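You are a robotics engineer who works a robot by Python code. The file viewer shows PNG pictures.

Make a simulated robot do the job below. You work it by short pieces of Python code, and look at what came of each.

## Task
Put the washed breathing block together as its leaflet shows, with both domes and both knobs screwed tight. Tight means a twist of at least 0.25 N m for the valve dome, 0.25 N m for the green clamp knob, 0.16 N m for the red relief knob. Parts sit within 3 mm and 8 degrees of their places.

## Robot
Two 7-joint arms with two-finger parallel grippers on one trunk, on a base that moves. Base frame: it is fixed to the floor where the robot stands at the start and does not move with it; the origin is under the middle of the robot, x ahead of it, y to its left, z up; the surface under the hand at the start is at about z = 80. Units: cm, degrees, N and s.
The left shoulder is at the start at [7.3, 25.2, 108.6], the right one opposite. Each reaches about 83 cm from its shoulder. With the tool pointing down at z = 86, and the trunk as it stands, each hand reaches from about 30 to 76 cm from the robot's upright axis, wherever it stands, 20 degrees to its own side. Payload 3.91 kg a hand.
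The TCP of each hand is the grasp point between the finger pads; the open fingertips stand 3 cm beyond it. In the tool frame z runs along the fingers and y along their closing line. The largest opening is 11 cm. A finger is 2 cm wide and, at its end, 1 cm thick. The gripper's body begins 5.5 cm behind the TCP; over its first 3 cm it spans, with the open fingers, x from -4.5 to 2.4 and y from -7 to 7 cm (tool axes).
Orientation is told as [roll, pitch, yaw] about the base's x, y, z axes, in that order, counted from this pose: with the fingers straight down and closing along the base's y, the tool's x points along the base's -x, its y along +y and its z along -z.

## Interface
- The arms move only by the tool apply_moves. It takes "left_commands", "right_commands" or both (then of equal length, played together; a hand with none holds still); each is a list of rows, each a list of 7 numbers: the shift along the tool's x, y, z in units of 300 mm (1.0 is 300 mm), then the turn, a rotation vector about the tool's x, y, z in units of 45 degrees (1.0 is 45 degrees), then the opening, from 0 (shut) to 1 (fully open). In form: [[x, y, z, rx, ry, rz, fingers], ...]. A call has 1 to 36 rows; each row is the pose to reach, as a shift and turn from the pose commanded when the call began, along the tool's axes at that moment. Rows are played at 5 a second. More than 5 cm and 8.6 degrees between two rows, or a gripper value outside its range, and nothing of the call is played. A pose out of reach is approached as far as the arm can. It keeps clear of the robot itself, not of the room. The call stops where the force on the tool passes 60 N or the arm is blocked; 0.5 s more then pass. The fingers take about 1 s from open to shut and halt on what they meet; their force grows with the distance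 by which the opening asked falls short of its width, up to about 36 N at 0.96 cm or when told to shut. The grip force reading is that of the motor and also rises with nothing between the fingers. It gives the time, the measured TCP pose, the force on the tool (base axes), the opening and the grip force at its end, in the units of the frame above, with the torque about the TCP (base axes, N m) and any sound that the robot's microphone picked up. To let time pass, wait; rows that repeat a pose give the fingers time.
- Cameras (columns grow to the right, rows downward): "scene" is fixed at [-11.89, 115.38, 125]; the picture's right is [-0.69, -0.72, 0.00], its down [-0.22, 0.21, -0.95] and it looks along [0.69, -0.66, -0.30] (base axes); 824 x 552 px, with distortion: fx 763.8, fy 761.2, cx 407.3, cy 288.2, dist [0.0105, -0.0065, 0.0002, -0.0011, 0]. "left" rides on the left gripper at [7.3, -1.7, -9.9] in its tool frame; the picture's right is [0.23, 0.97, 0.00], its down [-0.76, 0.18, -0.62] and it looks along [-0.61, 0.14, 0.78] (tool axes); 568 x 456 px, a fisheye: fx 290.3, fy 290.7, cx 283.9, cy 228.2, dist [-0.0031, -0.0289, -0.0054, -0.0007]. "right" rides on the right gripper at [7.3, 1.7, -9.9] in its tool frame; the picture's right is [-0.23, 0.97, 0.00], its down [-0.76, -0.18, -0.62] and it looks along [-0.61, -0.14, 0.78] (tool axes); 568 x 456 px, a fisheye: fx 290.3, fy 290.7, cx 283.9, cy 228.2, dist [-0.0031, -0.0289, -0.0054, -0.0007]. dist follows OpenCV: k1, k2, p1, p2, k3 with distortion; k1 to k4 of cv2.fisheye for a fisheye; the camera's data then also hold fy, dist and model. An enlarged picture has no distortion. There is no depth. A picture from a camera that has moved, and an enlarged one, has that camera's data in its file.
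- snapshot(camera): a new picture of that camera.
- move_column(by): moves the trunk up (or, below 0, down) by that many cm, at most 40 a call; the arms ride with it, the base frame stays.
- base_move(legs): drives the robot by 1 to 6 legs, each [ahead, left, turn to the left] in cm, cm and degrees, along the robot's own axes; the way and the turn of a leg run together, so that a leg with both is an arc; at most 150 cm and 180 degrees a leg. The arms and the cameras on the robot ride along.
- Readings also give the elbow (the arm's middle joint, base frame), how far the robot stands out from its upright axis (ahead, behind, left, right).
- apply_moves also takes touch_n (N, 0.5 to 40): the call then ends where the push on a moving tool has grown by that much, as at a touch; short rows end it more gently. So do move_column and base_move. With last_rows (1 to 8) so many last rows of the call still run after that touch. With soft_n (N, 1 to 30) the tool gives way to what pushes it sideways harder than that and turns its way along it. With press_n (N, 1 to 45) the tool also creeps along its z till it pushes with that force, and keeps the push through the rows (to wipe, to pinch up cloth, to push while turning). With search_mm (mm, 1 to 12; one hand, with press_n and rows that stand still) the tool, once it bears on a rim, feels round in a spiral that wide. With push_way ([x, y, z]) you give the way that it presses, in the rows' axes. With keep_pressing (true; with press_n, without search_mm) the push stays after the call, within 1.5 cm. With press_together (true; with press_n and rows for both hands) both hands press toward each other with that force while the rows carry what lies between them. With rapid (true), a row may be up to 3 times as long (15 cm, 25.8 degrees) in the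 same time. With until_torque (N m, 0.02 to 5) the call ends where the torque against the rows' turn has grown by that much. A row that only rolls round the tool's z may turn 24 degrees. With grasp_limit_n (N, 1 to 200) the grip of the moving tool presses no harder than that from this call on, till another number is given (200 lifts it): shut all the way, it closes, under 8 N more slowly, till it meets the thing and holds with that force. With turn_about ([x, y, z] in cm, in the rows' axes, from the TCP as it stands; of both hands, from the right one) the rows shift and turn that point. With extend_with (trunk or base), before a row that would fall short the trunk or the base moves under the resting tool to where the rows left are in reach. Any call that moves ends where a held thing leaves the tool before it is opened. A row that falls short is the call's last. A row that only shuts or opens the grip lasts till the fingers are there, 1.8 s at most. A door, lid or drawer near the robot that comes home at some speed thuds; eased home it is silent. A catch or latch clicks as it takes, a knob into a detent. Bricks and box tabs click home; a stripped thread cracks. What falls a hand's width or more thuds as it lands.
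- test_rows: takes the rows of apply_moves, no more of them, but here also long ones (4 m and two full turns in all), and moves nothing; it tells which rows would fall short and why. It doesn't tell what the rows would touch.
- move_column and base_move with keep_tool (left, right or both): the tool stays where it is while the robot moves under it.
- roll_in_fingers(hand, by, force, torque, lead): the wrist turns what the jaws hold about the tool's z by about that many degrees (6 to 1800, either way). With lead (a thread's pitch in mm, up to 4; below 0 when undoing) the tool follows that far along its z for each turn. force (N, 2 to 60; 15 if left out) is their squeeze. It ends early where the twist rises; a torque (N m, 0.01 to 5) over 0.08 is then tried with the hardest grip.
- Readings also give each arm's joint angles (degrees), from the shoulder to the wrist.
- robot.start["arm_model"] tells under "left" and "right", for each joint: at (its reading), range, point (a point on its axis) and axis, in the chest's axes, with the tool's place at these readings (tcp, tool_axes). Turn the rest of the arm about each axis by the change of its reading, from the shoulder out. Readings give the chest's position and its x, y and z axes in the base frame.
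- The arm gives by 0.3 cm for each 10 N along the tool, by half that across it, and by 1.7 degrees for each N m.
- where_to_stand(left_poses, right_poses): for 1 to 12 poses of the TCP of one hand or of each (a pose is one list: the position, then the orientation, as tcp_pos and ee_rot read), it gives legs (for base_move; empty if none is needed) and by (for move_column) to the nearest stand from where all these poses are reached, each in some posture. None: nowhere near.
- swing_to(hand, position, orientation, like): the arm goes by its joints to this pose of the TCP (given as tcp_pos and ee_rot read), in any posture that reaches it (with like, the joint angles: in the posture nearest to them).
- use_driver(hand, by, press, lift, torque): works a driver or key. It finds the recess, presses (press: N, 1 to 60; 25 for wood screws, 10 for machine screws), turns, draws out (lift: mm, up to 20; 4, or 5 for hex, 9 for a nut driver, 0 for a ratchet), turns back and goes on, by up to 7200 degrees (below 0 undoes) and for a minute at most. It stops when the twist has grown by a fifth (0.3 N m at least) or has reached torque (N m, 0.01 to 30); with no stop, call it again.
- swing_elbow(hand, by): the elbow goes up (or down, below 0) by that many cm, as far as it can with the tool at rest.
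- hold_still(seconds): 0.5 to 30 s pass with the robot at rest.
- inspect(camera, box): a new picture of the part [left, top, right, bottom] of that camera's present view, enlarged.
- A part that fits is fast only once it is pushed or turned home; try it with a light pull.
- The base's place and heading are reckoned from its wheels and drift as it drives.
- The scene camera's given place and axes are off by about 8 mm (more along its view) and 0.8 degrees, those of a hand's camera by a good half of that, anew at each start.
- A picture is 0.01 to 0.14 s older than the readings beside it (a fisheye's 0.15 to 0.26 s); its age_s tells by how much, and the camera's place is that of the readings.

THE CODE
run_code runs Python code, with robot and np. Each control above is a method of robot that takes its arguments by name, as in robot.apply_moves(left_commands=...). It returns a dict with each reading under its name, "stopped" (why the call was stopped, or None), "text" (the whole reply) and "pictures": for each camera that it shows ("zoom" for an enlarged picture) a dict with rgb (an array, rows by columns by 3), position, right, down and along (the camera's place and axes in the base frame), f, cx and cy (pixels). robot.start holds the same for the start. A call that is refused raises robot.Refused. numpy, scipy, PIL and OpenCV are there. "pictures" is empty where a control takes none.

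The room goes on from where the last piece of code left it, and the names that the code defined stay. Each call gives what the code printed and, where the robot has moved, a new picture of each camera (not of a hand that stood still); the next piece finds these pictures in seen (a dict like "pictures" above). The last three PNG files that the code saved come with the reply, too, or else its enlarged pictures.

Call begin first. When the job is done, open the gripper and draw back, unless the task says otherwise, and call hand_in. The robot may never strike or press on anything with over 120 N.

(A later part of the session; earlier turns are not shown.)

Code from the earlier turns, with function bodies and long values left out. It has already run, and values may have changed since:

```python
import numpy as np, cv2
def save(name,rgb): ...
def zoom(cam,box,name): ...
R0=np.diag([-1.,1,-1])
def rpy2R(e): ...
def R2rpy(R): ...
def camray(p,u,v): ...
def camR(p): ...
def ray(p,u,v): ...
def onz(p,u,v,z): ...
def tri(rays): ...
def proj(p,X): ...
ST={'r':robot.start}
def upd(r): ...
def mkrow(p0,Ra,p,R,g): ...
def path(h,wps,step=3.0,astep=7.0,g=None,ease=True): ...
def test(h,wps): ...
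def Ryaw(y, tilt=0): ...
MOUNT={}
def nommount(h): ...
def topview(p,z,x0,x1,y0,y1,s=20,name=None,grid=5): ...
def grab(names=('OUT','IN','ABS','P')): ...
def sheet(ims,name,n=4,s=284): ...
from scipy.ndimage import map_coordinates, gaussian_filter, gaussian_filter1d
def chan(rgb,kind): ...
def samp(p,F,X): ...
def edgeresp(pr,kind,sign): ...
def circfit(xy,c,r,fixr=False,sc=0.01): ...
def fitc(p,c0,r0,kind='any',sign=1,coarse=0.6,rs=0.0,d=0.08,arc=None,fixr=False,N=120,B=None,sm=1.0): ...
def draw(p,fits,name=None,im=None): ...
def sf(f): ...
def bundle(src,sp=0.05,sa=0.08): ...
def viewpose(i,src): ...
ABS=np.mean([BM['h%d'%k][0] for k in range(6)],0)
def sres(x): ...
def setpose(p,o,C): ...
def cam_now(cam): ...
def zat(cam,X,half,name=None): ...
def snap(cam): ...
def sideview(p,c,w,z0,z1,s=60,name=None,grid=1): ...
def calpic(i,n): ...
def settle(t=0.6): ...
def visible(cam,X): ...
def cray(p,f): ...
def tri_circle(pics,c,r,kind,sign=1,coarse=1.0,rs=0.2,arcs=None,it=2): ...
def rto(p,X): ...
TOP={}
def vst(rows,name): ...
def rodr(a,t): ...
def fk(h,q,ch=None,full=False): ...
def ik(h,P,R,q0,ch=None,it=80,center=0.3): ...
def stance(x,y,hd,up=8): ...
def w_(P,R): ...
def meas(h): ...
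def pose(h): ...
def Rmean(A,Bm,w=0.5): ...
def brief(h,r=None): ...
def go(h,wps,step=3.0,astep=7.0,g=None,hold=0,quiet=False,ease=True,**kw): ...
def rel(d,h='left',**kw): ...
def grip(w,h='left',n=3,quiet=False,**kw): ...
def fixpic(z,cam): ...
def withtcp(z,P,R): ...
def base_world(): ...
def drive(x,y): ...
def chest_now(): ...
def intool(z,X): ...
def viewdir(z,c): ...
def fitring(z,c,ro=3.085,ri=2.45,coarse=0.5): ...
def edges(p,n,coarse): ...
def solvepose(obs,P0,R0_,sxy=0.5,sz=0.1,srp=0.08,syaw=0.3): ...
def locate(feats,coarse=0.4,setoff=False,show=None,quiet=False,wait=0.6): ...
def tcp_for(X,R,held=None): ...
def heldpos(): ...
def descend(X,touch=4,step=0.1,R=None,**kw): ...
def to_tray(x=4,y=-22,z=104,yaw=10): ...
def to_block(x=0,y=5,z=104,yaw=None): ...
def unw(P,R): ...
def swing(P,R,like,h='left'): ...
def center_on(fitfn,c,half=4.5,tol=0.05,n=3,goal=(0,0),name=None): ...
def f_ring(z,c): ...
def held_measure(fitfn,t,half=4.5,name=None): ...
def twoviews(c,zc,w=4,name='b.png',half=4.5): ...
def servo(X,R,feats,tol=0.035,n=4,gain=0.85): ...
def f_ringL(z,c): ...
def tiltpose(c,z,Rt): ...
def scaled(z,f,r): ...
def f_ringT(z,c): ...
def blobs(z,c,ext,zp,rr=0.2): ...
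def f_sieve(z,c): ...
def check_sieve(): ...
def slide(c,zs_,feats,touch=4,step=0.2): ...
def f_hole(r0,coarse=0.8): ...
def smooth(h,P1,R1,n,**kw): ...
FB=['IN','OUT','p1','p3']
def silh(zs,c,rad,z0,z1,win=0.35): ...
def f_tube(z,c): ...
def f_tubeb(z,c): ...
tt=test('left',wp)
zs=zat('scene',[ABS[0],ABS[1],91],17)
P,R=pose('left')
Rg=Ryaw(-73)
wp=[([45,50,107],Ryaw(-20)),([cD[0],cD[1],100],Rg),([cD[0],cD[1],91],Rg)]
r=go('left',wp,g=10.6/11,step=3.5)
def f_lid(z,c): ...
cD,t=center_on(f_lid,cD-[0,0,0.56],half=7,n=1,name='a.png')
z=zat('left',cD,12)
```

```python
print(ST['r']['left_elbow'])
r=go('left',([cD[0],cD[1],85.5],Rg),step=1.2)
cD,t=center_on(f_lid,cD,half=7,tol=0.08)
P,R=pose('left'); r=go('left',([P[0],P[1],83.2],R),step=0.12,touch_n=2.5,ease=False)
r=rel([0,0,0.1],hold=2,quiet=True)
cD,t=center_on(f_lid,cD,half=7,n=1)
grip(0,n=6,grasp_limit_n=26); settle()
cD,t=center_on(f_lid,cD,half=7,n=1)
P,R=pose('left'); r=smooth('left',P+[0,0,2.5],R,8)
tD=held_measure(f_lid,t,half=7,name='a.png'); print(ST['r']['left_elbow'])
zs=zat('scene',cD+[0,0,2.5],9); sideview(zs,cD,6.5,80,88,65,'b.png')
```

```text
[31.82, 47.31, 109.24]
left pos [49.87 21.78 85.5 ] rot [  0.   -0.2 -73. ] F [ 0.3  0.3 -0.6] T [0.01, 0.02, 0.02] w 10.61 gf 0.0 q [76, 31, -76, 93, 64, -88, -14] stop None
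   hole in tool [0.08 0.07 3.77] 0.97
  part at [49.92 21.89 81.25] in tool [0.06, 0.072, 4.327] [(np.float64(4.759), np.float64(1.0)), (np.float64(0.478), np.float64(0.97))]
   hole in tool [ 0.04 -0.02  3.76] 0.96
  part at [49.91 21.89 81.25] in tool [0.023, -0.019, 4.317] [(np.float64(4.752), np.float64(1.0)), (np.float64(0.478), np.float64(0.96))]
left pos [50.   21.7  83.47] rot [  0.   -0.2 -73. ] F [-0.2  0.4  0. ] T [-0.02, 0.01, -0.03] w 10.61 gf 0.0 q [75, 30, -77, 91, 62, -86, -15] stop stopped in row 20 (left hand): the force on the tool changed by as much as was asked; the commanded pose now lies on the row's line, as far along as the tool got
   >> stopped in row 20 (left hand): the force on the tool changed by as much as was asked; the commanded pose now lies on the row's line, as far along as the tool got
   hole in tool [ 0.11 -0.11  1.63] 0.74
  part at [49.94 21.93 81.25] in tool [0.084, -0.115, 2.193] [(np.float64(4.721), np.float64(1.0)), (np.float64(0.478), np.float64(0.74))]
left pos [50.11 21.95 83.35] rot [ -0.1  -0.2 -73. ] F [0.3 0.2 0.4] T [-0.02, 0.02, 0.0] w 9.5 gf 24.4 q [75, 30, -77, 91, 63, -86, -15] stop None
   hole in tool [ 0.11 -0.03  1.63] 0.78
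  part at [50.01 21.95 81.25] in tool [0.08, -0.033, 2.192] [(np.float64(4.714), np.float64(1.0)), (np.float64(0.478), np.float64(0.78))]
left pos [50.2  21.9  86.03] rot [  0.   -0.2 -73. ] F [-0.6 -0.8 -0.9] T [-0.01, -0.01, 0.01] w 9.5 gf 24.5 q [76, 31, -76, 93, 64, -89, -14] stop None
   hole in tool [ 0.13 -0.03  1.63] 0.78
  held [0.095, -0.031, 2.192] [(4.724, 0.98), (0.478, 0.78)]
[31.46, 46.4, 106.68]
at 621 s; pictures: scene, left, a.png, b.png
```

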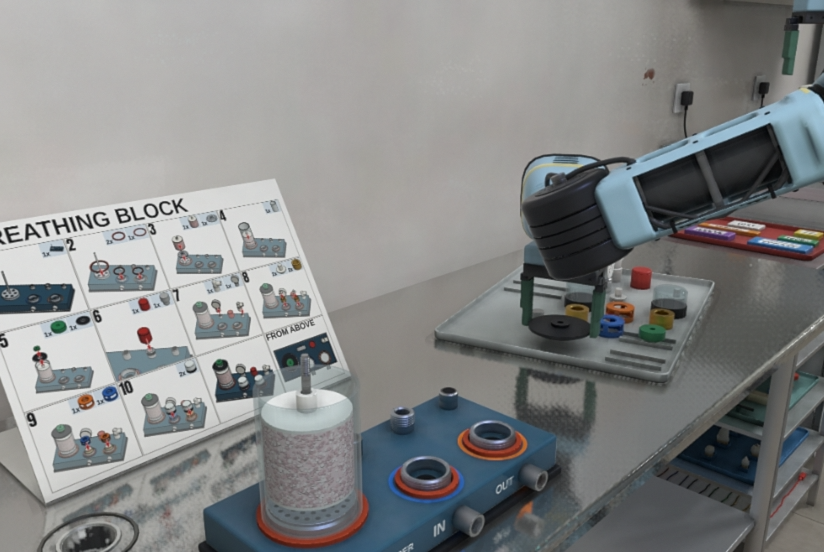

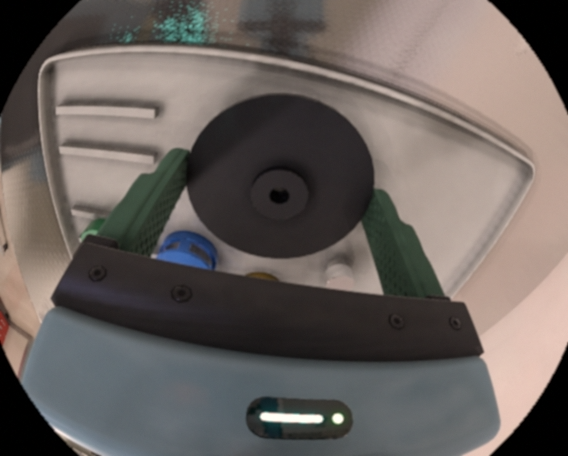

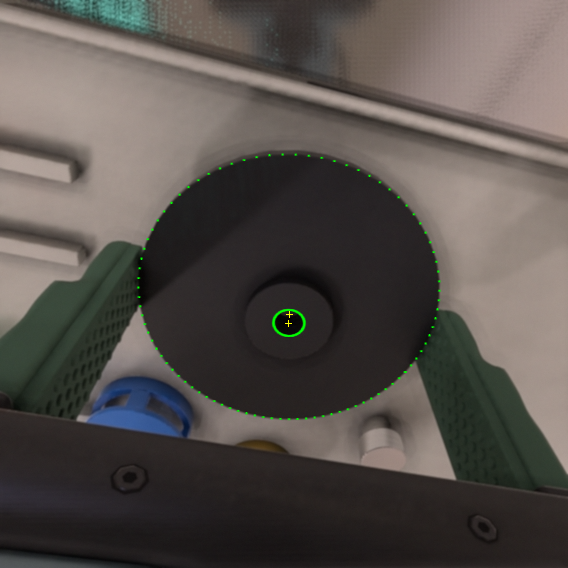

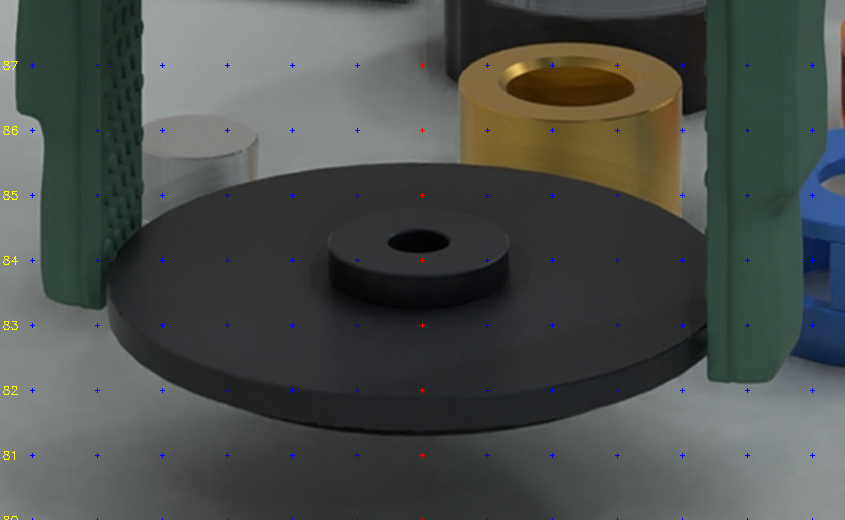

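```python
HELD=np.array([0.03,-0.016,3.1])
wp=[([49,24,98],Rg),([43,48,106],R0),(tcp_for([ABS[0],ABS[1],102.5],R0),R0)]
for (P,R),n in zip(wp,(10,24,24)):
    r=smooth('left',P,R,n,quiet=True)
    if r.get('stopped') or r.get('short'): break
locate(FB); X=[ABS[0],ABS[1],100.8]
r=smooth('left',tcp_for(X,R0),R0,8); e=servo(X,R0,FB,tol=0.04,n=3)
tD2=held_measure(f_lid,tD,half=7)
zs=zat('scene',[ABS[0],ABS[1],101],9); sideview(zs,ABS,6,96,106,70,'a.png'); silh(zs,ABS,1.38,101.7,102.0,0.25)
```

```text
loc [('IN', np.float64(1.0)), ('OUT', np.float64(1.0)), ('p1', np.float64(0.88)), ('p3', np.float64(1.0))] corr [ 0.1   0.02 -0.06 -0.02  0.09  0.07] rms 0.006 P [36.803, 79.071, 105.683] rot [0.06 0.04 0.17]
left pos [ 36.85  79.35 103.92] rot [0.1 0.  0.1] F [ 0.  -0.5 -0.5] T [0.02, 0.03, 0.03] w 9.5 gf 23.7 q [72, 89, -52, 68, 88, -92, -21] stop None
  servo err [0.034, -0.05, 0.05] ang [-0.1  -0.01 -0.18]
  servo err [0.038, -0.057, 0.049] ang [-0.08  0.02 -0.17]
  servo err [-0.031, 0.013, 0.082] ang [-0.09  0.06 -0.17]
   hole in tool [ 0.12 -0.03  1.63] 0.74
  held [0.118, -0.027, 2.192] [(4.729, 0.8), (0.478, 0.74)]
  silhouette z 101.7-102.0: offset -0.025 radius 1.391  right dir [-0.59 -0.81]
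at 639 s; pictures: scene, left, a.png
```

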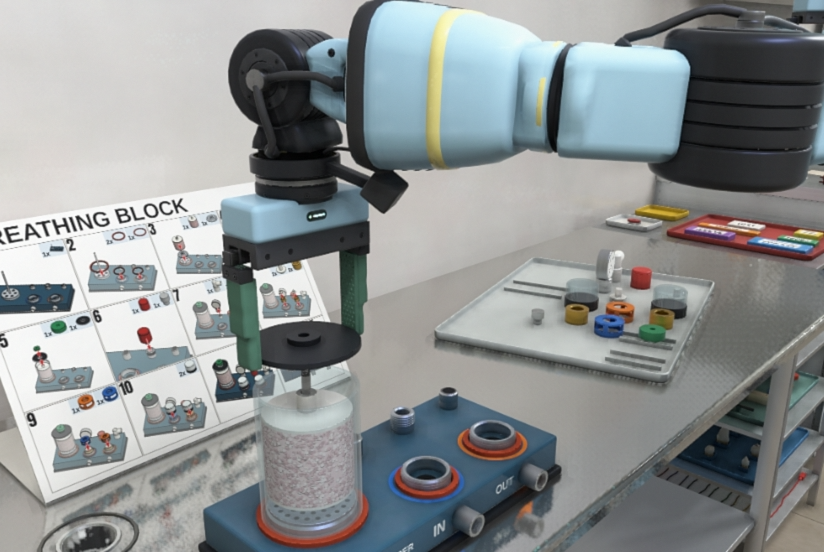

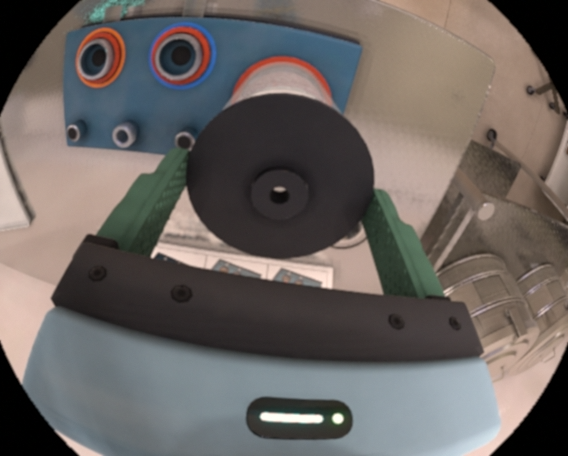

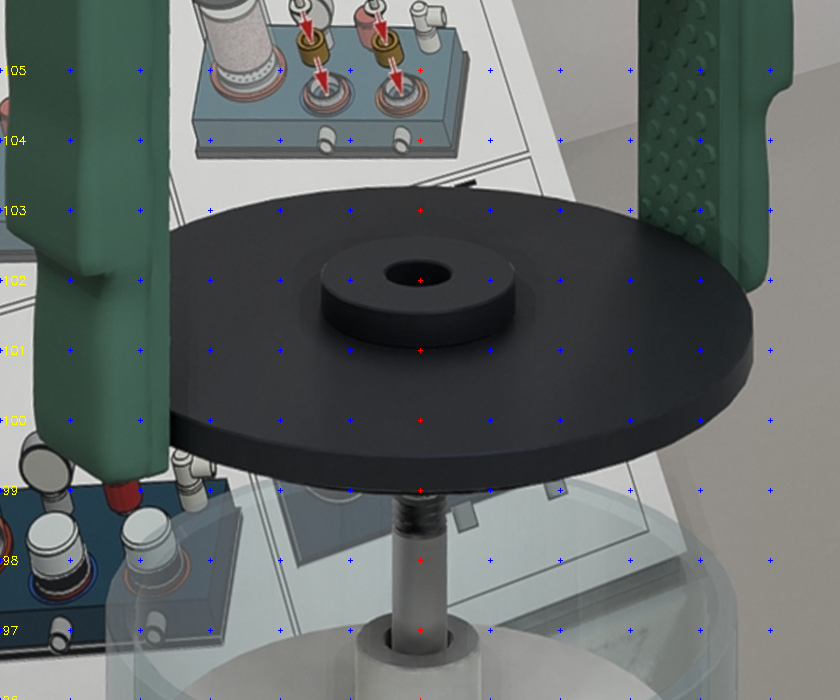

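```python
r=slide(ABS,[99.5,97.8],FB,step=0.08,touch=4)
if not r['stopped']: r=slide(ABS,[96.4],FB,step=0.06,touch=5)
settle(1.0); brief('left')
zs=zat('scene',[ABS[0],ABS[1],98],9); sideview(zs,ABS,6,93,103,70,'a.png')
```

```text
left pos [ 36.93  79.2  102.77] rot [0.1 0.  0.1] F [ 0.   0.5 -1. ] T [0.01, 0.02, 0.03] w 9.5 gf 24.3 q [71, 89, -53, 68, 89, -91, -21] stop None
  held bottom at [36.8  79.22 99.5 ]
   seen at [36.909, 79.192, 99.607] F [0.4, -0.8, -1.1]
left pos [ 36.72  79.29 101.07] rot [0.1 0.  0.1] F [-0.7 -0.1  0.4] T [-0.01, -0.04, 0.0] w 9.5 gf 24.6 q [69, 89, -55, 68, 90, -87, -21] stop None
  held bottom at [36.8  79.22 97.8 ]
   seen at [36.757, 79.23, 97.792] F [0.3, -0.3, -1.1]
left pos [ 36.78  79.23 100.29] rot [0.  0.  0.1] F [ 0.6 -0.3  0.3] T [-0.05, -0.02, -0.02] w 9.5 gf 24.2 q [68, 89, -55, 69, 91, -86, -21] stop stopped in row 16 (left hand): the force on the tool changed by as much as was asked; the commanded pose now lies on the row's line, as far along as the tool got
   >> stopped in row 16 (left hand): the force on the tool changed by as much as was asked; the commanded pose now lies on the row's line, as far along as the tool got
  held bottom at [36.75 79.22 97.19]
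   seen at [36.73, 79.161, 97.121] F [-0.8, -1.1, -0.2]
left pos [ 36.78  79.23 100.29] rot [0.  0.  0.1] F [ 0.6 -0.3 -0.4] T [-0.03, 0.01, 0.03] w 9.5 gf 23.9 q [68, 89, -55, 69, 91, -86, -21] stop None
at 654 s; pictures: scene, left, a.png
```

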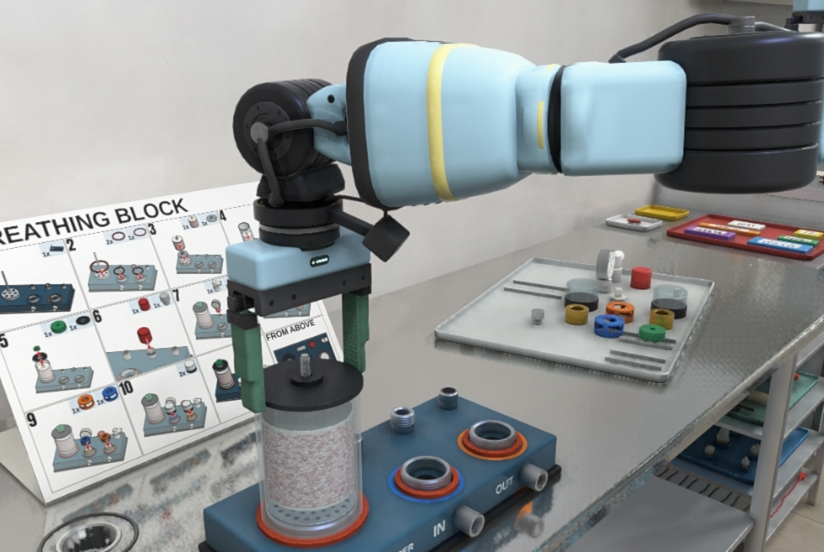

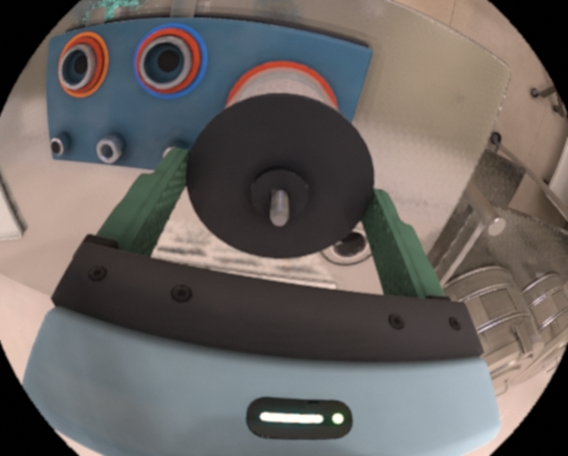

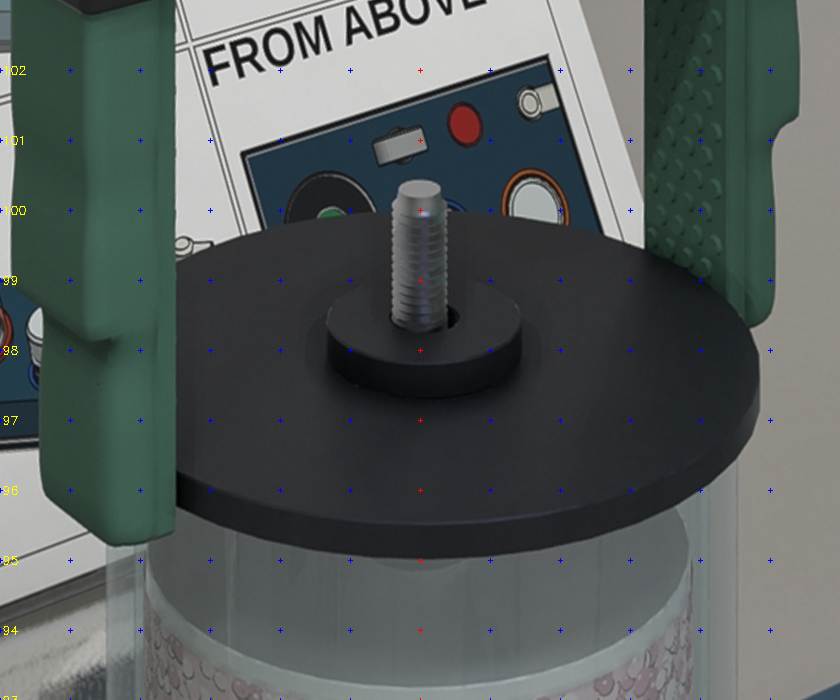

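```python
r=descend([ABS[0],ABS[1],97.2],touch=6,step=0.04); locate(FB,quiet=True); print(heldpos())
r=slide(ABS,[96.4],FB,step=0.04,touch=7)
settle(1.0); brief('left')
zs=zat('scene',[ABS[0],ABS[1],98],9); sideview(zs,ABS,6,93,103,70,'a.png')
```

```text
left pos [ 36.91  79.36 100.27] rot [0.1 0.1 0.1] F [ 0.3  0.8 -1.5] T [0.01, 0.02, 0.01] w 9.5 gf 24.4 q [68, 89, -55, 68, 91, -87, -21] stop None
  held bottom at [36.8  79.22 97.2 ]
[36.89 79.22 97.18]
left pos [ 36.87  79.12 100.25] rot [0.  0.  0.1] F [0.1 0.4 0.3] T [-0.06, -0.04, 0.01] w 9.5 gf 24.2 q [68, 89, -55, 68, 91, -86, -21] stop stopped in row 11 (left hand): the force on the tool changed by as much as was asked; the commanded pose now lies on the row's line, as far along as the tool got
   >> stopped in row 11 (left hand): the force on the tool changed by as much as was asked; the commanded pose now lies on the row's line, as far along as the tool got
  held bottom at [36.84 79.11 97.15]
   seen at [36.843, 79.196, 97.102] F [1.2, 0.1, 1.0]
left pos [ 36.88  79.12 100.25] rot [0.  0.  0.1] F [-0.1 -0.2 -0.2] T [-0.05, -0.02, 0.03] w 9.5 gf 23.8 q [68, 89, -55, 68, 91, -86, -21] stop None
at 660 s; pictures: scene, a.png
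```

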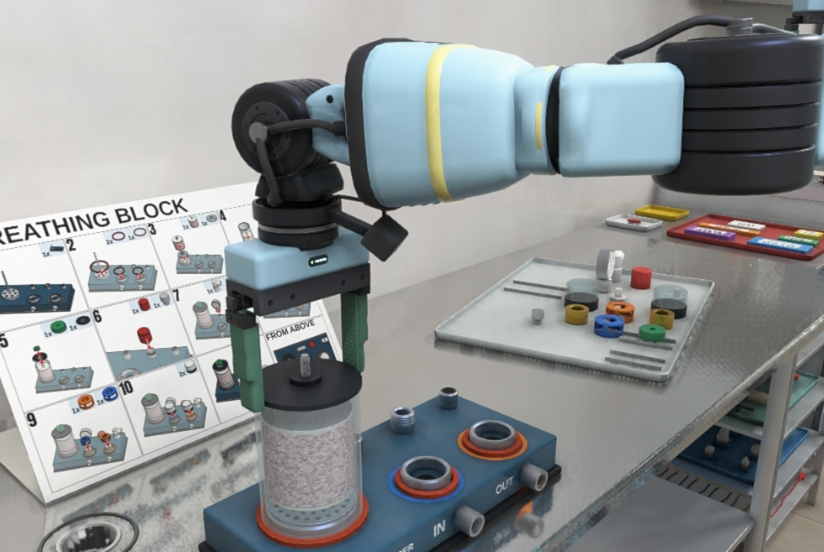

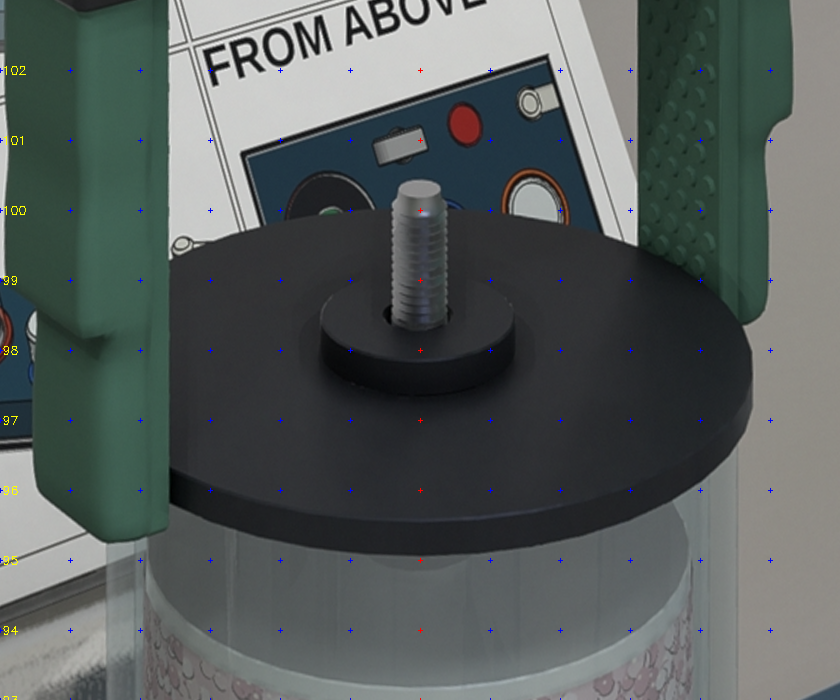

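```python
grip(10.7,n=5)
P,R=pose('left'); r=go('left',[(P+[0,0,6],R)],step=1.5)
zs=zat('scene',[ABS[0],ABS[1],98],9); sideview(zs,ABS,6,93,103,70,'a.png')
Rv=Ryaw(30,-40)
# camera about level with the lid, 19 cm from the rod, fingers over the free middle of the block
Pv=np.array([36.5,66.5,96.5]); Rv=Ryaw(60,-42)
cam=Pv+Rv@MOUNT['left'][0]; print('cam',cam,'tips',Pv+Rv@[0,0,3])
wp=[([36,64,107],Ryaw(30)),(Pv+[0,0,6],Rv),(Pv,Rv)]
print(test('left',wp))
```

```text
left pos [ 36.88  79.12 100.25] rot [0.  0.  0.1] F [ 0.7 -1.1 -0.1] T [0.01, 0.02, 0.01] w 10.7 gf 0.1 q [68, 89, -55, 68, 91, -86, -21] stop None
left pos [ 36.86  79.32 106.25] rot [0.  0.  0.1] F [1.2 0.  0.7] T [0.03, -0.03, 0.03] w 10.7 gf 0.1 q [74, 89, -49, 68, 86, -97, -21] stop None
cam [31.67 55.22 99.01] tips [37.5  68.24 94.27]
every row is in reach
at 663 s; pictures: scene, left, a.png
```

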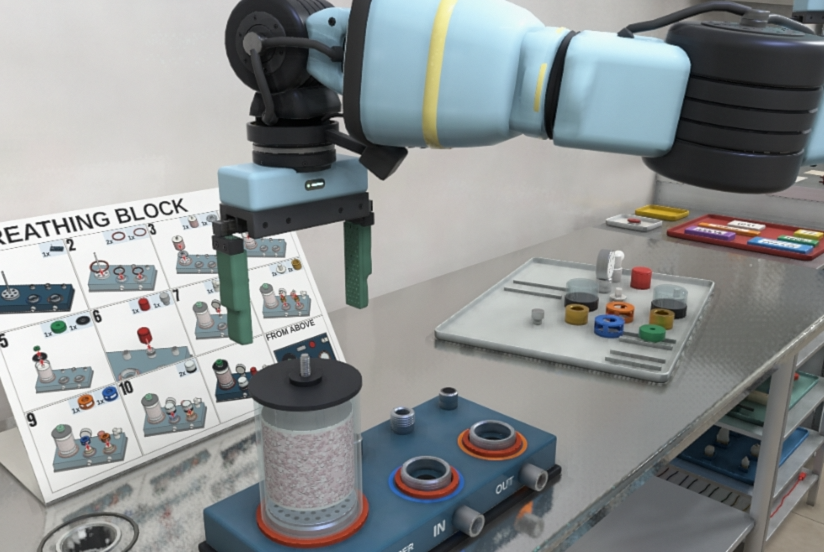

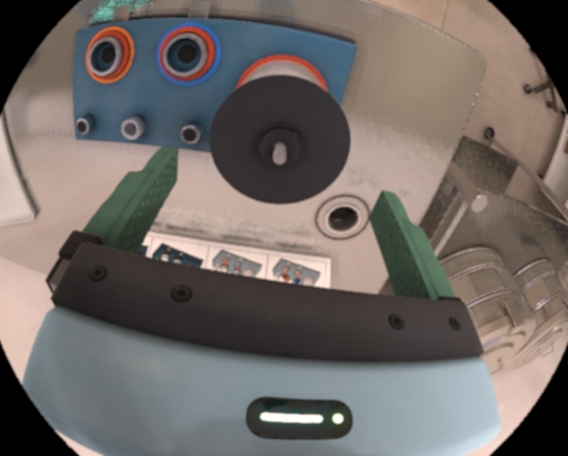

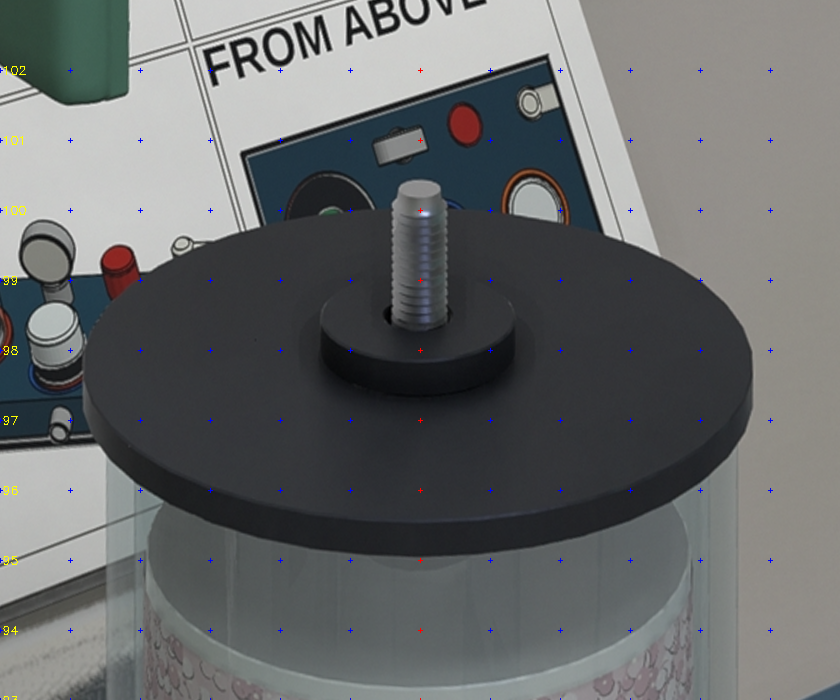

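```python
Pv=np.array([36.5,65.5,94.8])
r=go('left',[([36,63,107],Ryaw(30)),(Pv+[0,0,7],Rv),(Pv,Rv)],step=2.5,astep=6); settle()
z=zat('left',[ABS[0],ABS[1],97.5],5.8); print(z['position']); a=sideview(z,ABS,5.5,94,101,100)
z=zat('left',[ABS[0],ABS[1],86.5],6); b=sideview(z,ABS,5.5,82.5,89.5,100); vst([[a],[b]],'a.png')
```

```text
left pos [36.44 65.49 94.78] rot [  0.1 -42.   59.7] F [-0.1 -0.3  0.9] T [0.02, 0.01, 0.02] w 10.7 gf 0.0 q [60, 98, -72, 124, 32, -70, 109] stop None
[31.49 54.23 97.24]
at 669 s; pictures: scene, left, a.png
```

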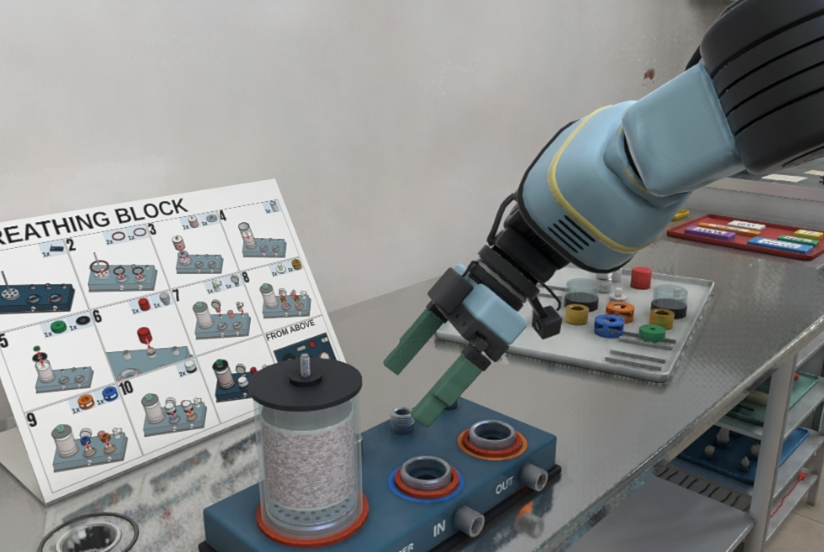

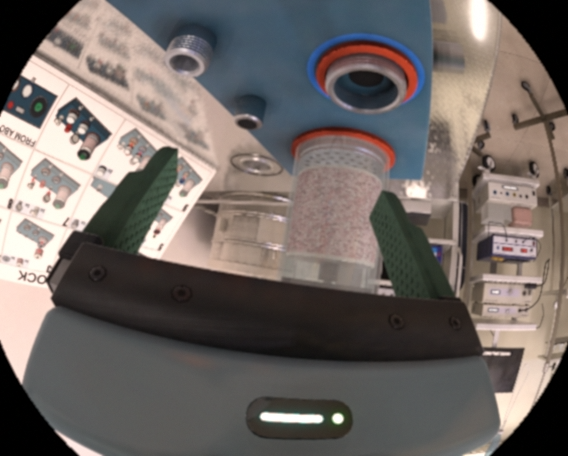

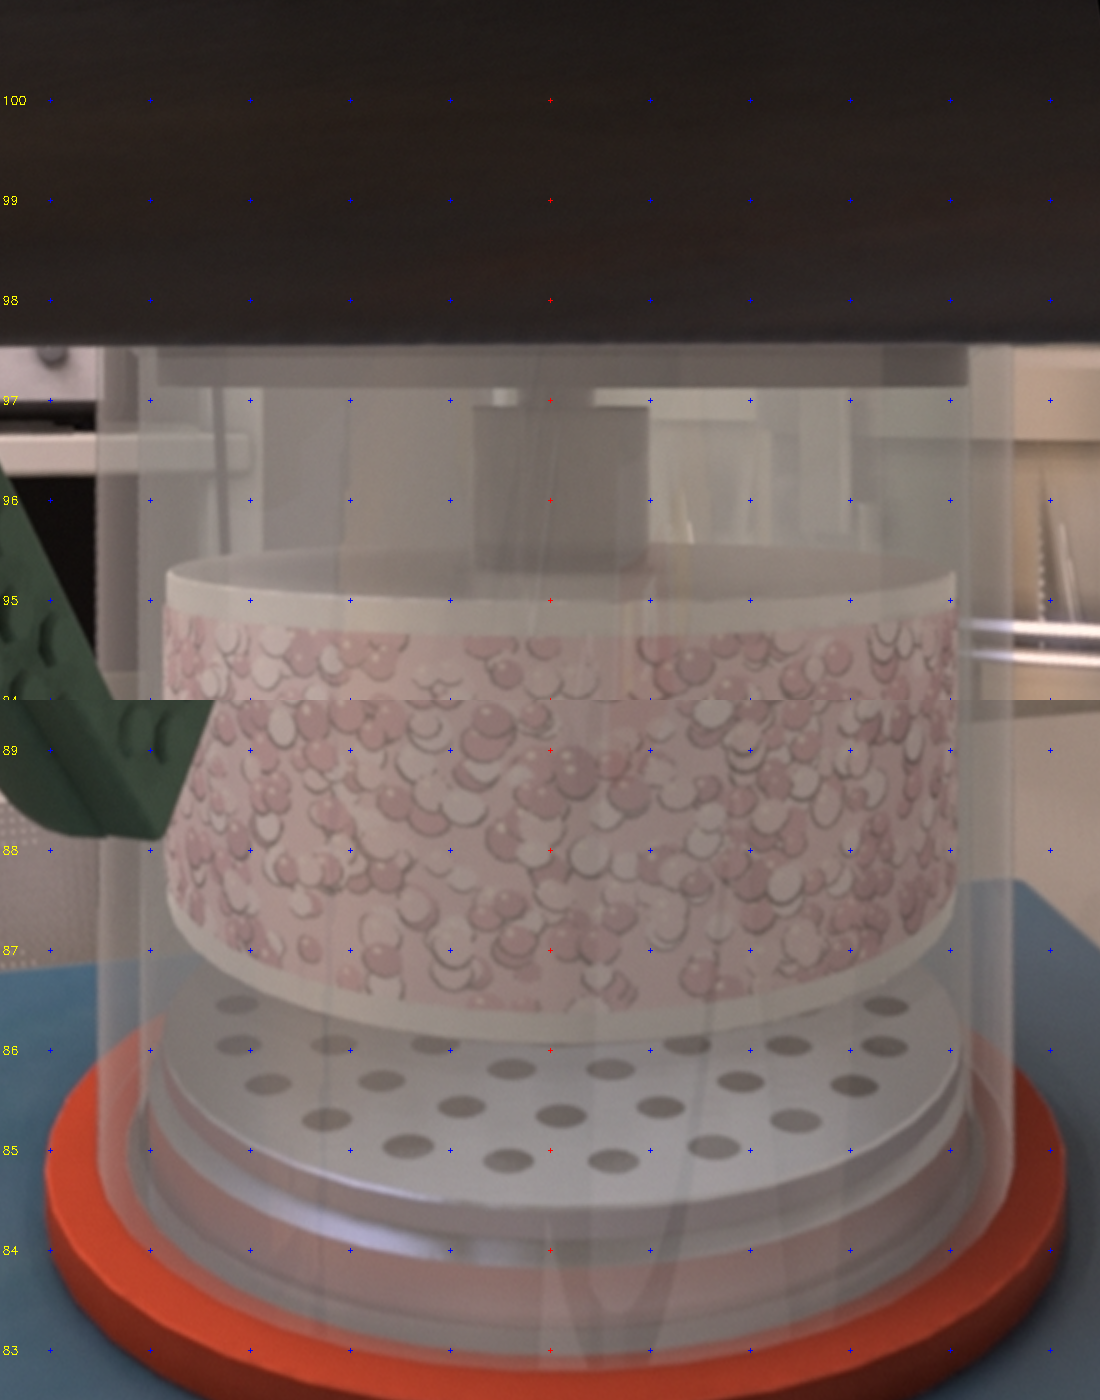

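```python
r=go('left',[(Pv+[0,-2,9],Rv),([42,45,104],Ryaw(10))],step=3,astep=7)
cG=TOP['green'].copy()
print(test('left',[([44,20,98],Ryaw(17)),([41,10.4,90],Ryaw(17)),([41,10.4,84],Ryaw(17))]))
zs=zat('scene',cG-[0,0,1],5,'a.png')
r=go('left',[([44,20,98],Ryaw(17)),([42,10.6,91],Ryaw(17))]); settle(); print(ST['r']['left_elbow'])
z=zat('left',cG-[0,0,1],5.5,'b.png'); topview(z,82.57,37,45,6.5,14.5,80,'c.png',grid=1)
```

```text
left pos [ 41.81  44.97 103.91] rot [-0.1 -0.1  9.8] F [-0.1  0.1 -0.7] T [0.03, 0.0, 0.01] w 10.7 gf 0.0 q [76, 72, -52, 118, 86, -102, 52] stop None
every row is in reach
left pos [41.8  10.74 90.97] rot [ 0.2 -0.1 16.8] F [-0.7  0.1 -1.3] T [0.01, 0.02, -0.02] w 10.7 gf 0.0 q [80, 20, -80, 105, 65, -97, 98] stop None
[34.44, 40.27, 107.32]
at 677 s; pictures: scene, left, a.png, b.png, c.png
```

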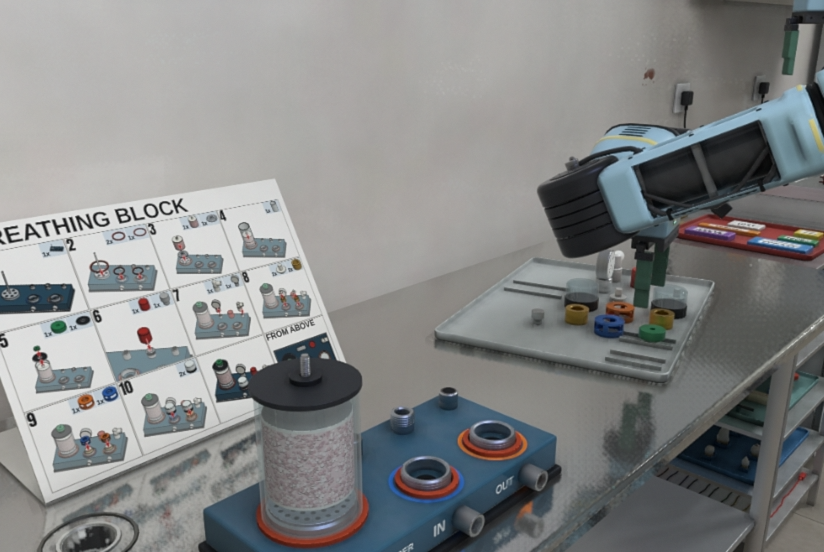

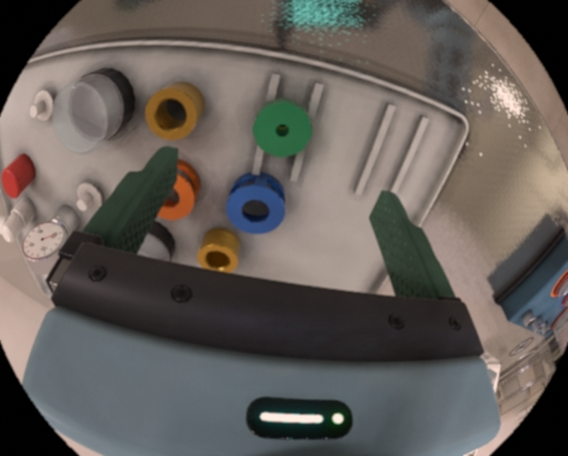

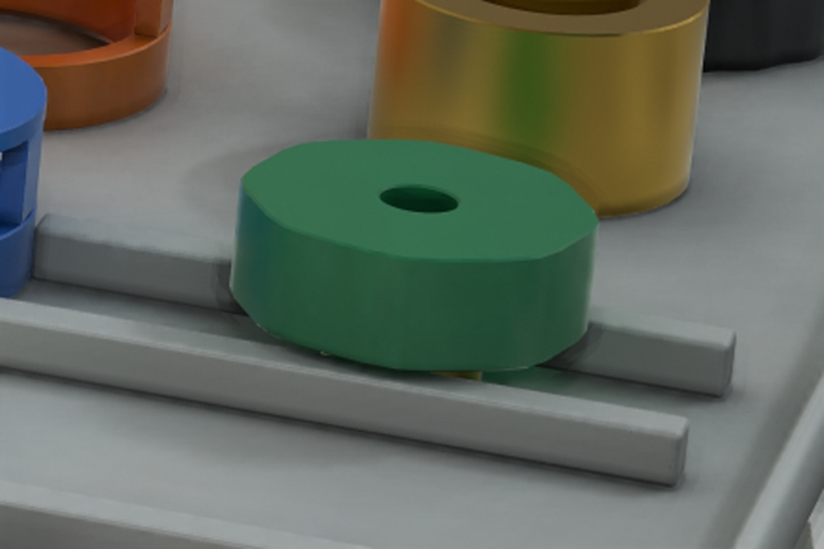

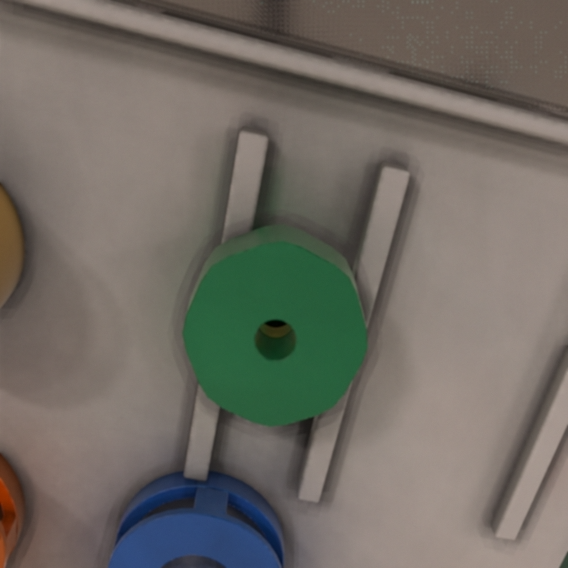

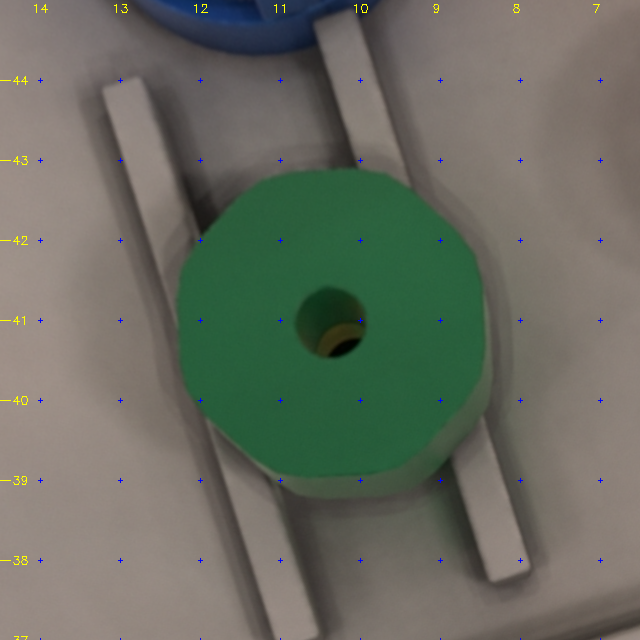

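```python
def outline(z,c,kind,r0,r1,N=180):
    F=gaussian_filter(chan(z['rgb'],kind),(1,1,0)); an=np.arange(N)*2*np.pi/N; rr=np.linspace(r0,r1,121)
    X=np.array(c)+np.stack([rr[None]*np.cos(an)[:,None],rr[None]*np.sin(an)[:,None],np.zeros((N,121))],-1)
    g=-np.gradient(samp(z,F,X)[...,0],axis=1); return np.degrees(an),rr[np.nan_to_num(g).argmax(1)]
def flats(z,c,kind='green',n=8,r0=1.7,r1=2.2,span=75):
    an,rr=outline(z,c,kind,r0,r1); a=viewdir(z,c); k=np.abs((an-a+180)%360-180)<span; th=np.radians(an[k])
    A=np.stack([np.ones(k.sum()),np.cos(th),np.sin(th),np.cos(n*th),np.sin(n*th)],1); x=np.linalg.lstsq(A,rr[k],rcond=None)[0]
    ph=(np.degrees(np.arctan2(-x[4],-x[3]))/n)%(360/n); print('  flats at %.1f deg, mean r %.3f amp %.3f'%(ph,x[0],np.hypot(x[3],x[4]))); return ph
def f_green(z,c):
    a=viewdir(z,c); f=fitc(z,c,0.45,'darkb' if False else 'any',coarse=0.3,rs=0.03); return f['c'],[f]
cG,fs=f_green(z,[40.97,10.37,82.57]); print(sf(fs[0])); ph=flats(z,cG)
yw=ph if ph<22.5 else ph-45; Rg=Ryaw(yw)
r=go('left',([cG[0],cG[1],87],Rg),g=5.4/11,step=1.2)
cG,t=center_on(f_green,cG,half=3.5,tol=0.06)
P,R=pose('left'); r=go('left',([P[0],P[1],84.25],R),step=0.2,touch_n=2.5)
cG,t=center_on(f_green,cG,half=3.5,tol=0.08,name='a.png'); print(ST['r']['left_elbow'])
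```

```text
c [40.962, 10.363, 82.57] r 0.439 inl 1.00 rms 0.006
  flats at 2.7 deg, mean r 1.940 amp 0.028
left pos [41.07 10.23 86.81] rot [0.2 0.  2.5] F [-0.2 -1.   0.8] T [0.04, -0.01, 0.0] w 5.33 gf 0.1 q [78, 19, -84, 103, 62, -92, 85] stop None
  part at [41.05 10.24 82.57] in tool [-0.015, 0.017, 4.259] [(np.float64(0.439), np.float64(0.92))]
left pos [41.01 10.34 84.22] rot [ 0.2 -0.1  2.5] F [ 0.1 -0.2 -0.1] T [0.01, 0.0, 0.02] w 5.4 gf 0.0 q [76, 19, -85, 101, 60, -90, 84] stop None
  part at [41.03 10.29 82.57] in tool [0.006, -0.06, 1.694] [(np.float64(0.436), np.float64(0.92))]
[33.1, 40.04, 104.93]
at 684 s; pictures: scene, left, a.png
```

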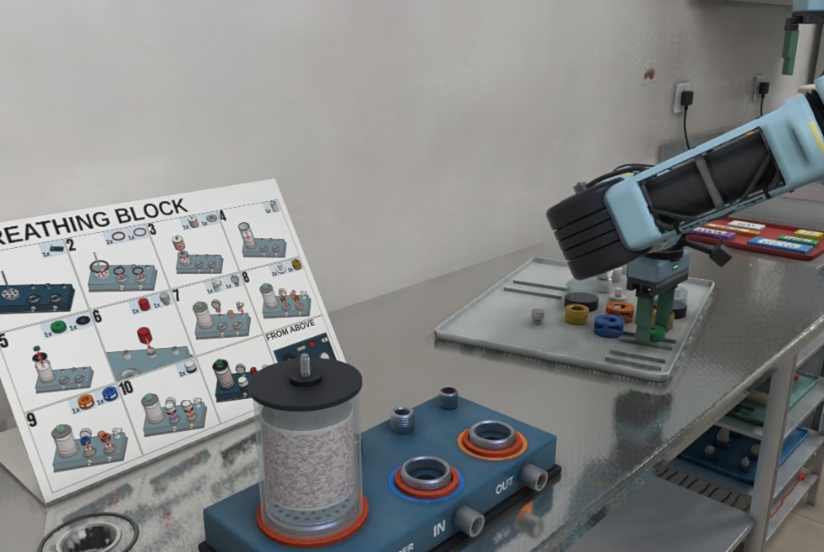

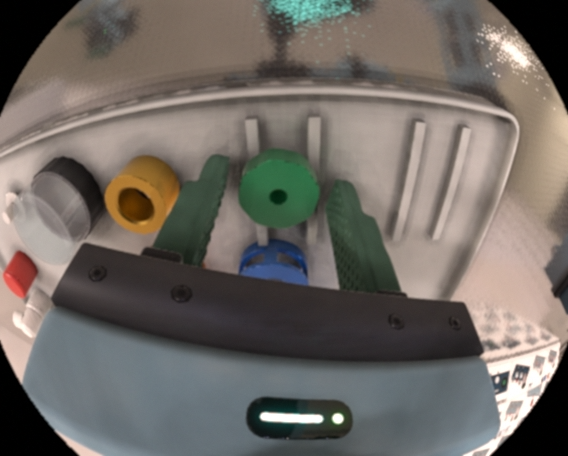

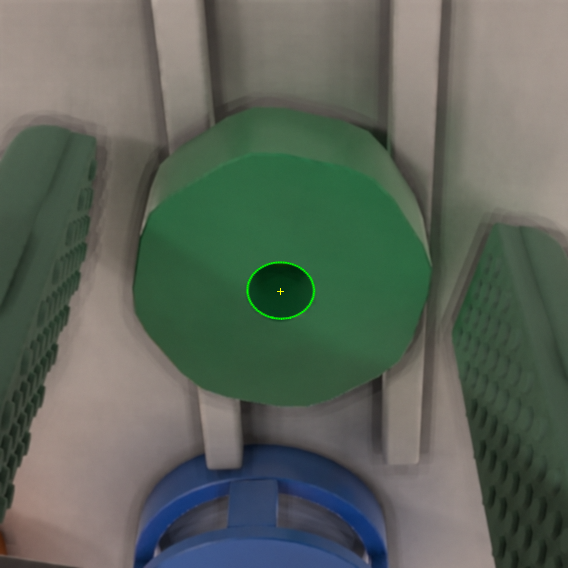

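```python
grip(0,n=7,grasp_limit_n=28); settle()
cG,t=center_on(f_green,cG,half=3.5,n=1)
P,R=pose('left'); r=smooth('left',P+[0,0,4],R,8)
tG=held_measure(f_green,t,half=3); HELD=tG+np.array([0,0,2.13])
zs=zat('scene',pose('left')[0]-[0,0,2.5],5,'b.png')
Rk=Ryaw(45)
wp=[([43,18,98],Rg),([43,48,107],Ryaw(20)),(tcp_for([ABS[0],ABS[1],102.5],Rk),Rk)]
for (P,R),n in zip(wp,(10,22,24)):
    r=smooth('left',P,R,n,quiet=True)
    if r.get('stopped') or r.get('short'): break
locate(FB); X=[ABS[0],ABS[1],100.7]
r=smooth('left',tcp_for(X,Rk),Rk,8); e=servo(X,Rk,FB,tol=0.03,n=3)
tG2=held_measure(f_green,tG,half=3)
zs=zat('scene',[ABS[0],ABS[1],101],6); sideview(zs,ABS,3.5,97,104.5,110,'a.png')
```

```text
left pos [41.01 10.33 84.23] rot [ 0.2 -0.1  2.5] F [-0.7 -0.2  0.5] T [-0.01, 0.02, 0.02] w 3.81 gf 25.0 q [76, 19, -85, 101, 60, -90, 84] stop None
  part at [41.04 10.33 82.57] in tool [-0.0, -0.014, 1.696] [(np.float64(0.437), np.float64(0.85))]
left pos [41.   10.31 88.3 ] rot [ 0.2 -0.1  2.5] F [ 0.1 -0.1 -0.6] T [0.01, -0.02, 0.02] w 3.81 gf 24.5 q [79, 19, -83, 104, 64, -94, 85] stop None
  held [0.004, -0.016, 1.696] [(0.435, 0.82)]
loc [('p1', np.float64(1.0))] corr [ 0.03 -0.02 -0.09  0.01  0.01  0.  ] rms 0.001 P [36.747, 79.121, 106.111] rot [-0.08 -0.24 44.89]
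left pos [ 36.78  79.31 104.72] rot [ 0.   0.1 45.2] F [-1.   0.4  0. ] T [-0.02, 0.03, -0.02] w 3.81 gf 24.6 q [78, 89, -57, 68, 88, -94, 24] stop None
  servo err [0.028, -0.023, -0.01] ang [ 0.04 -0.06 -0.2 ]
  servo err [0.019, -0.019, -0.005] ang [ 0.04 -0.06 -0.19]
  held [0.004, -0.018, 1.696] [(0.434, 0.98)]
at 706 s; pictures: scene, left, b.png, a.png
```

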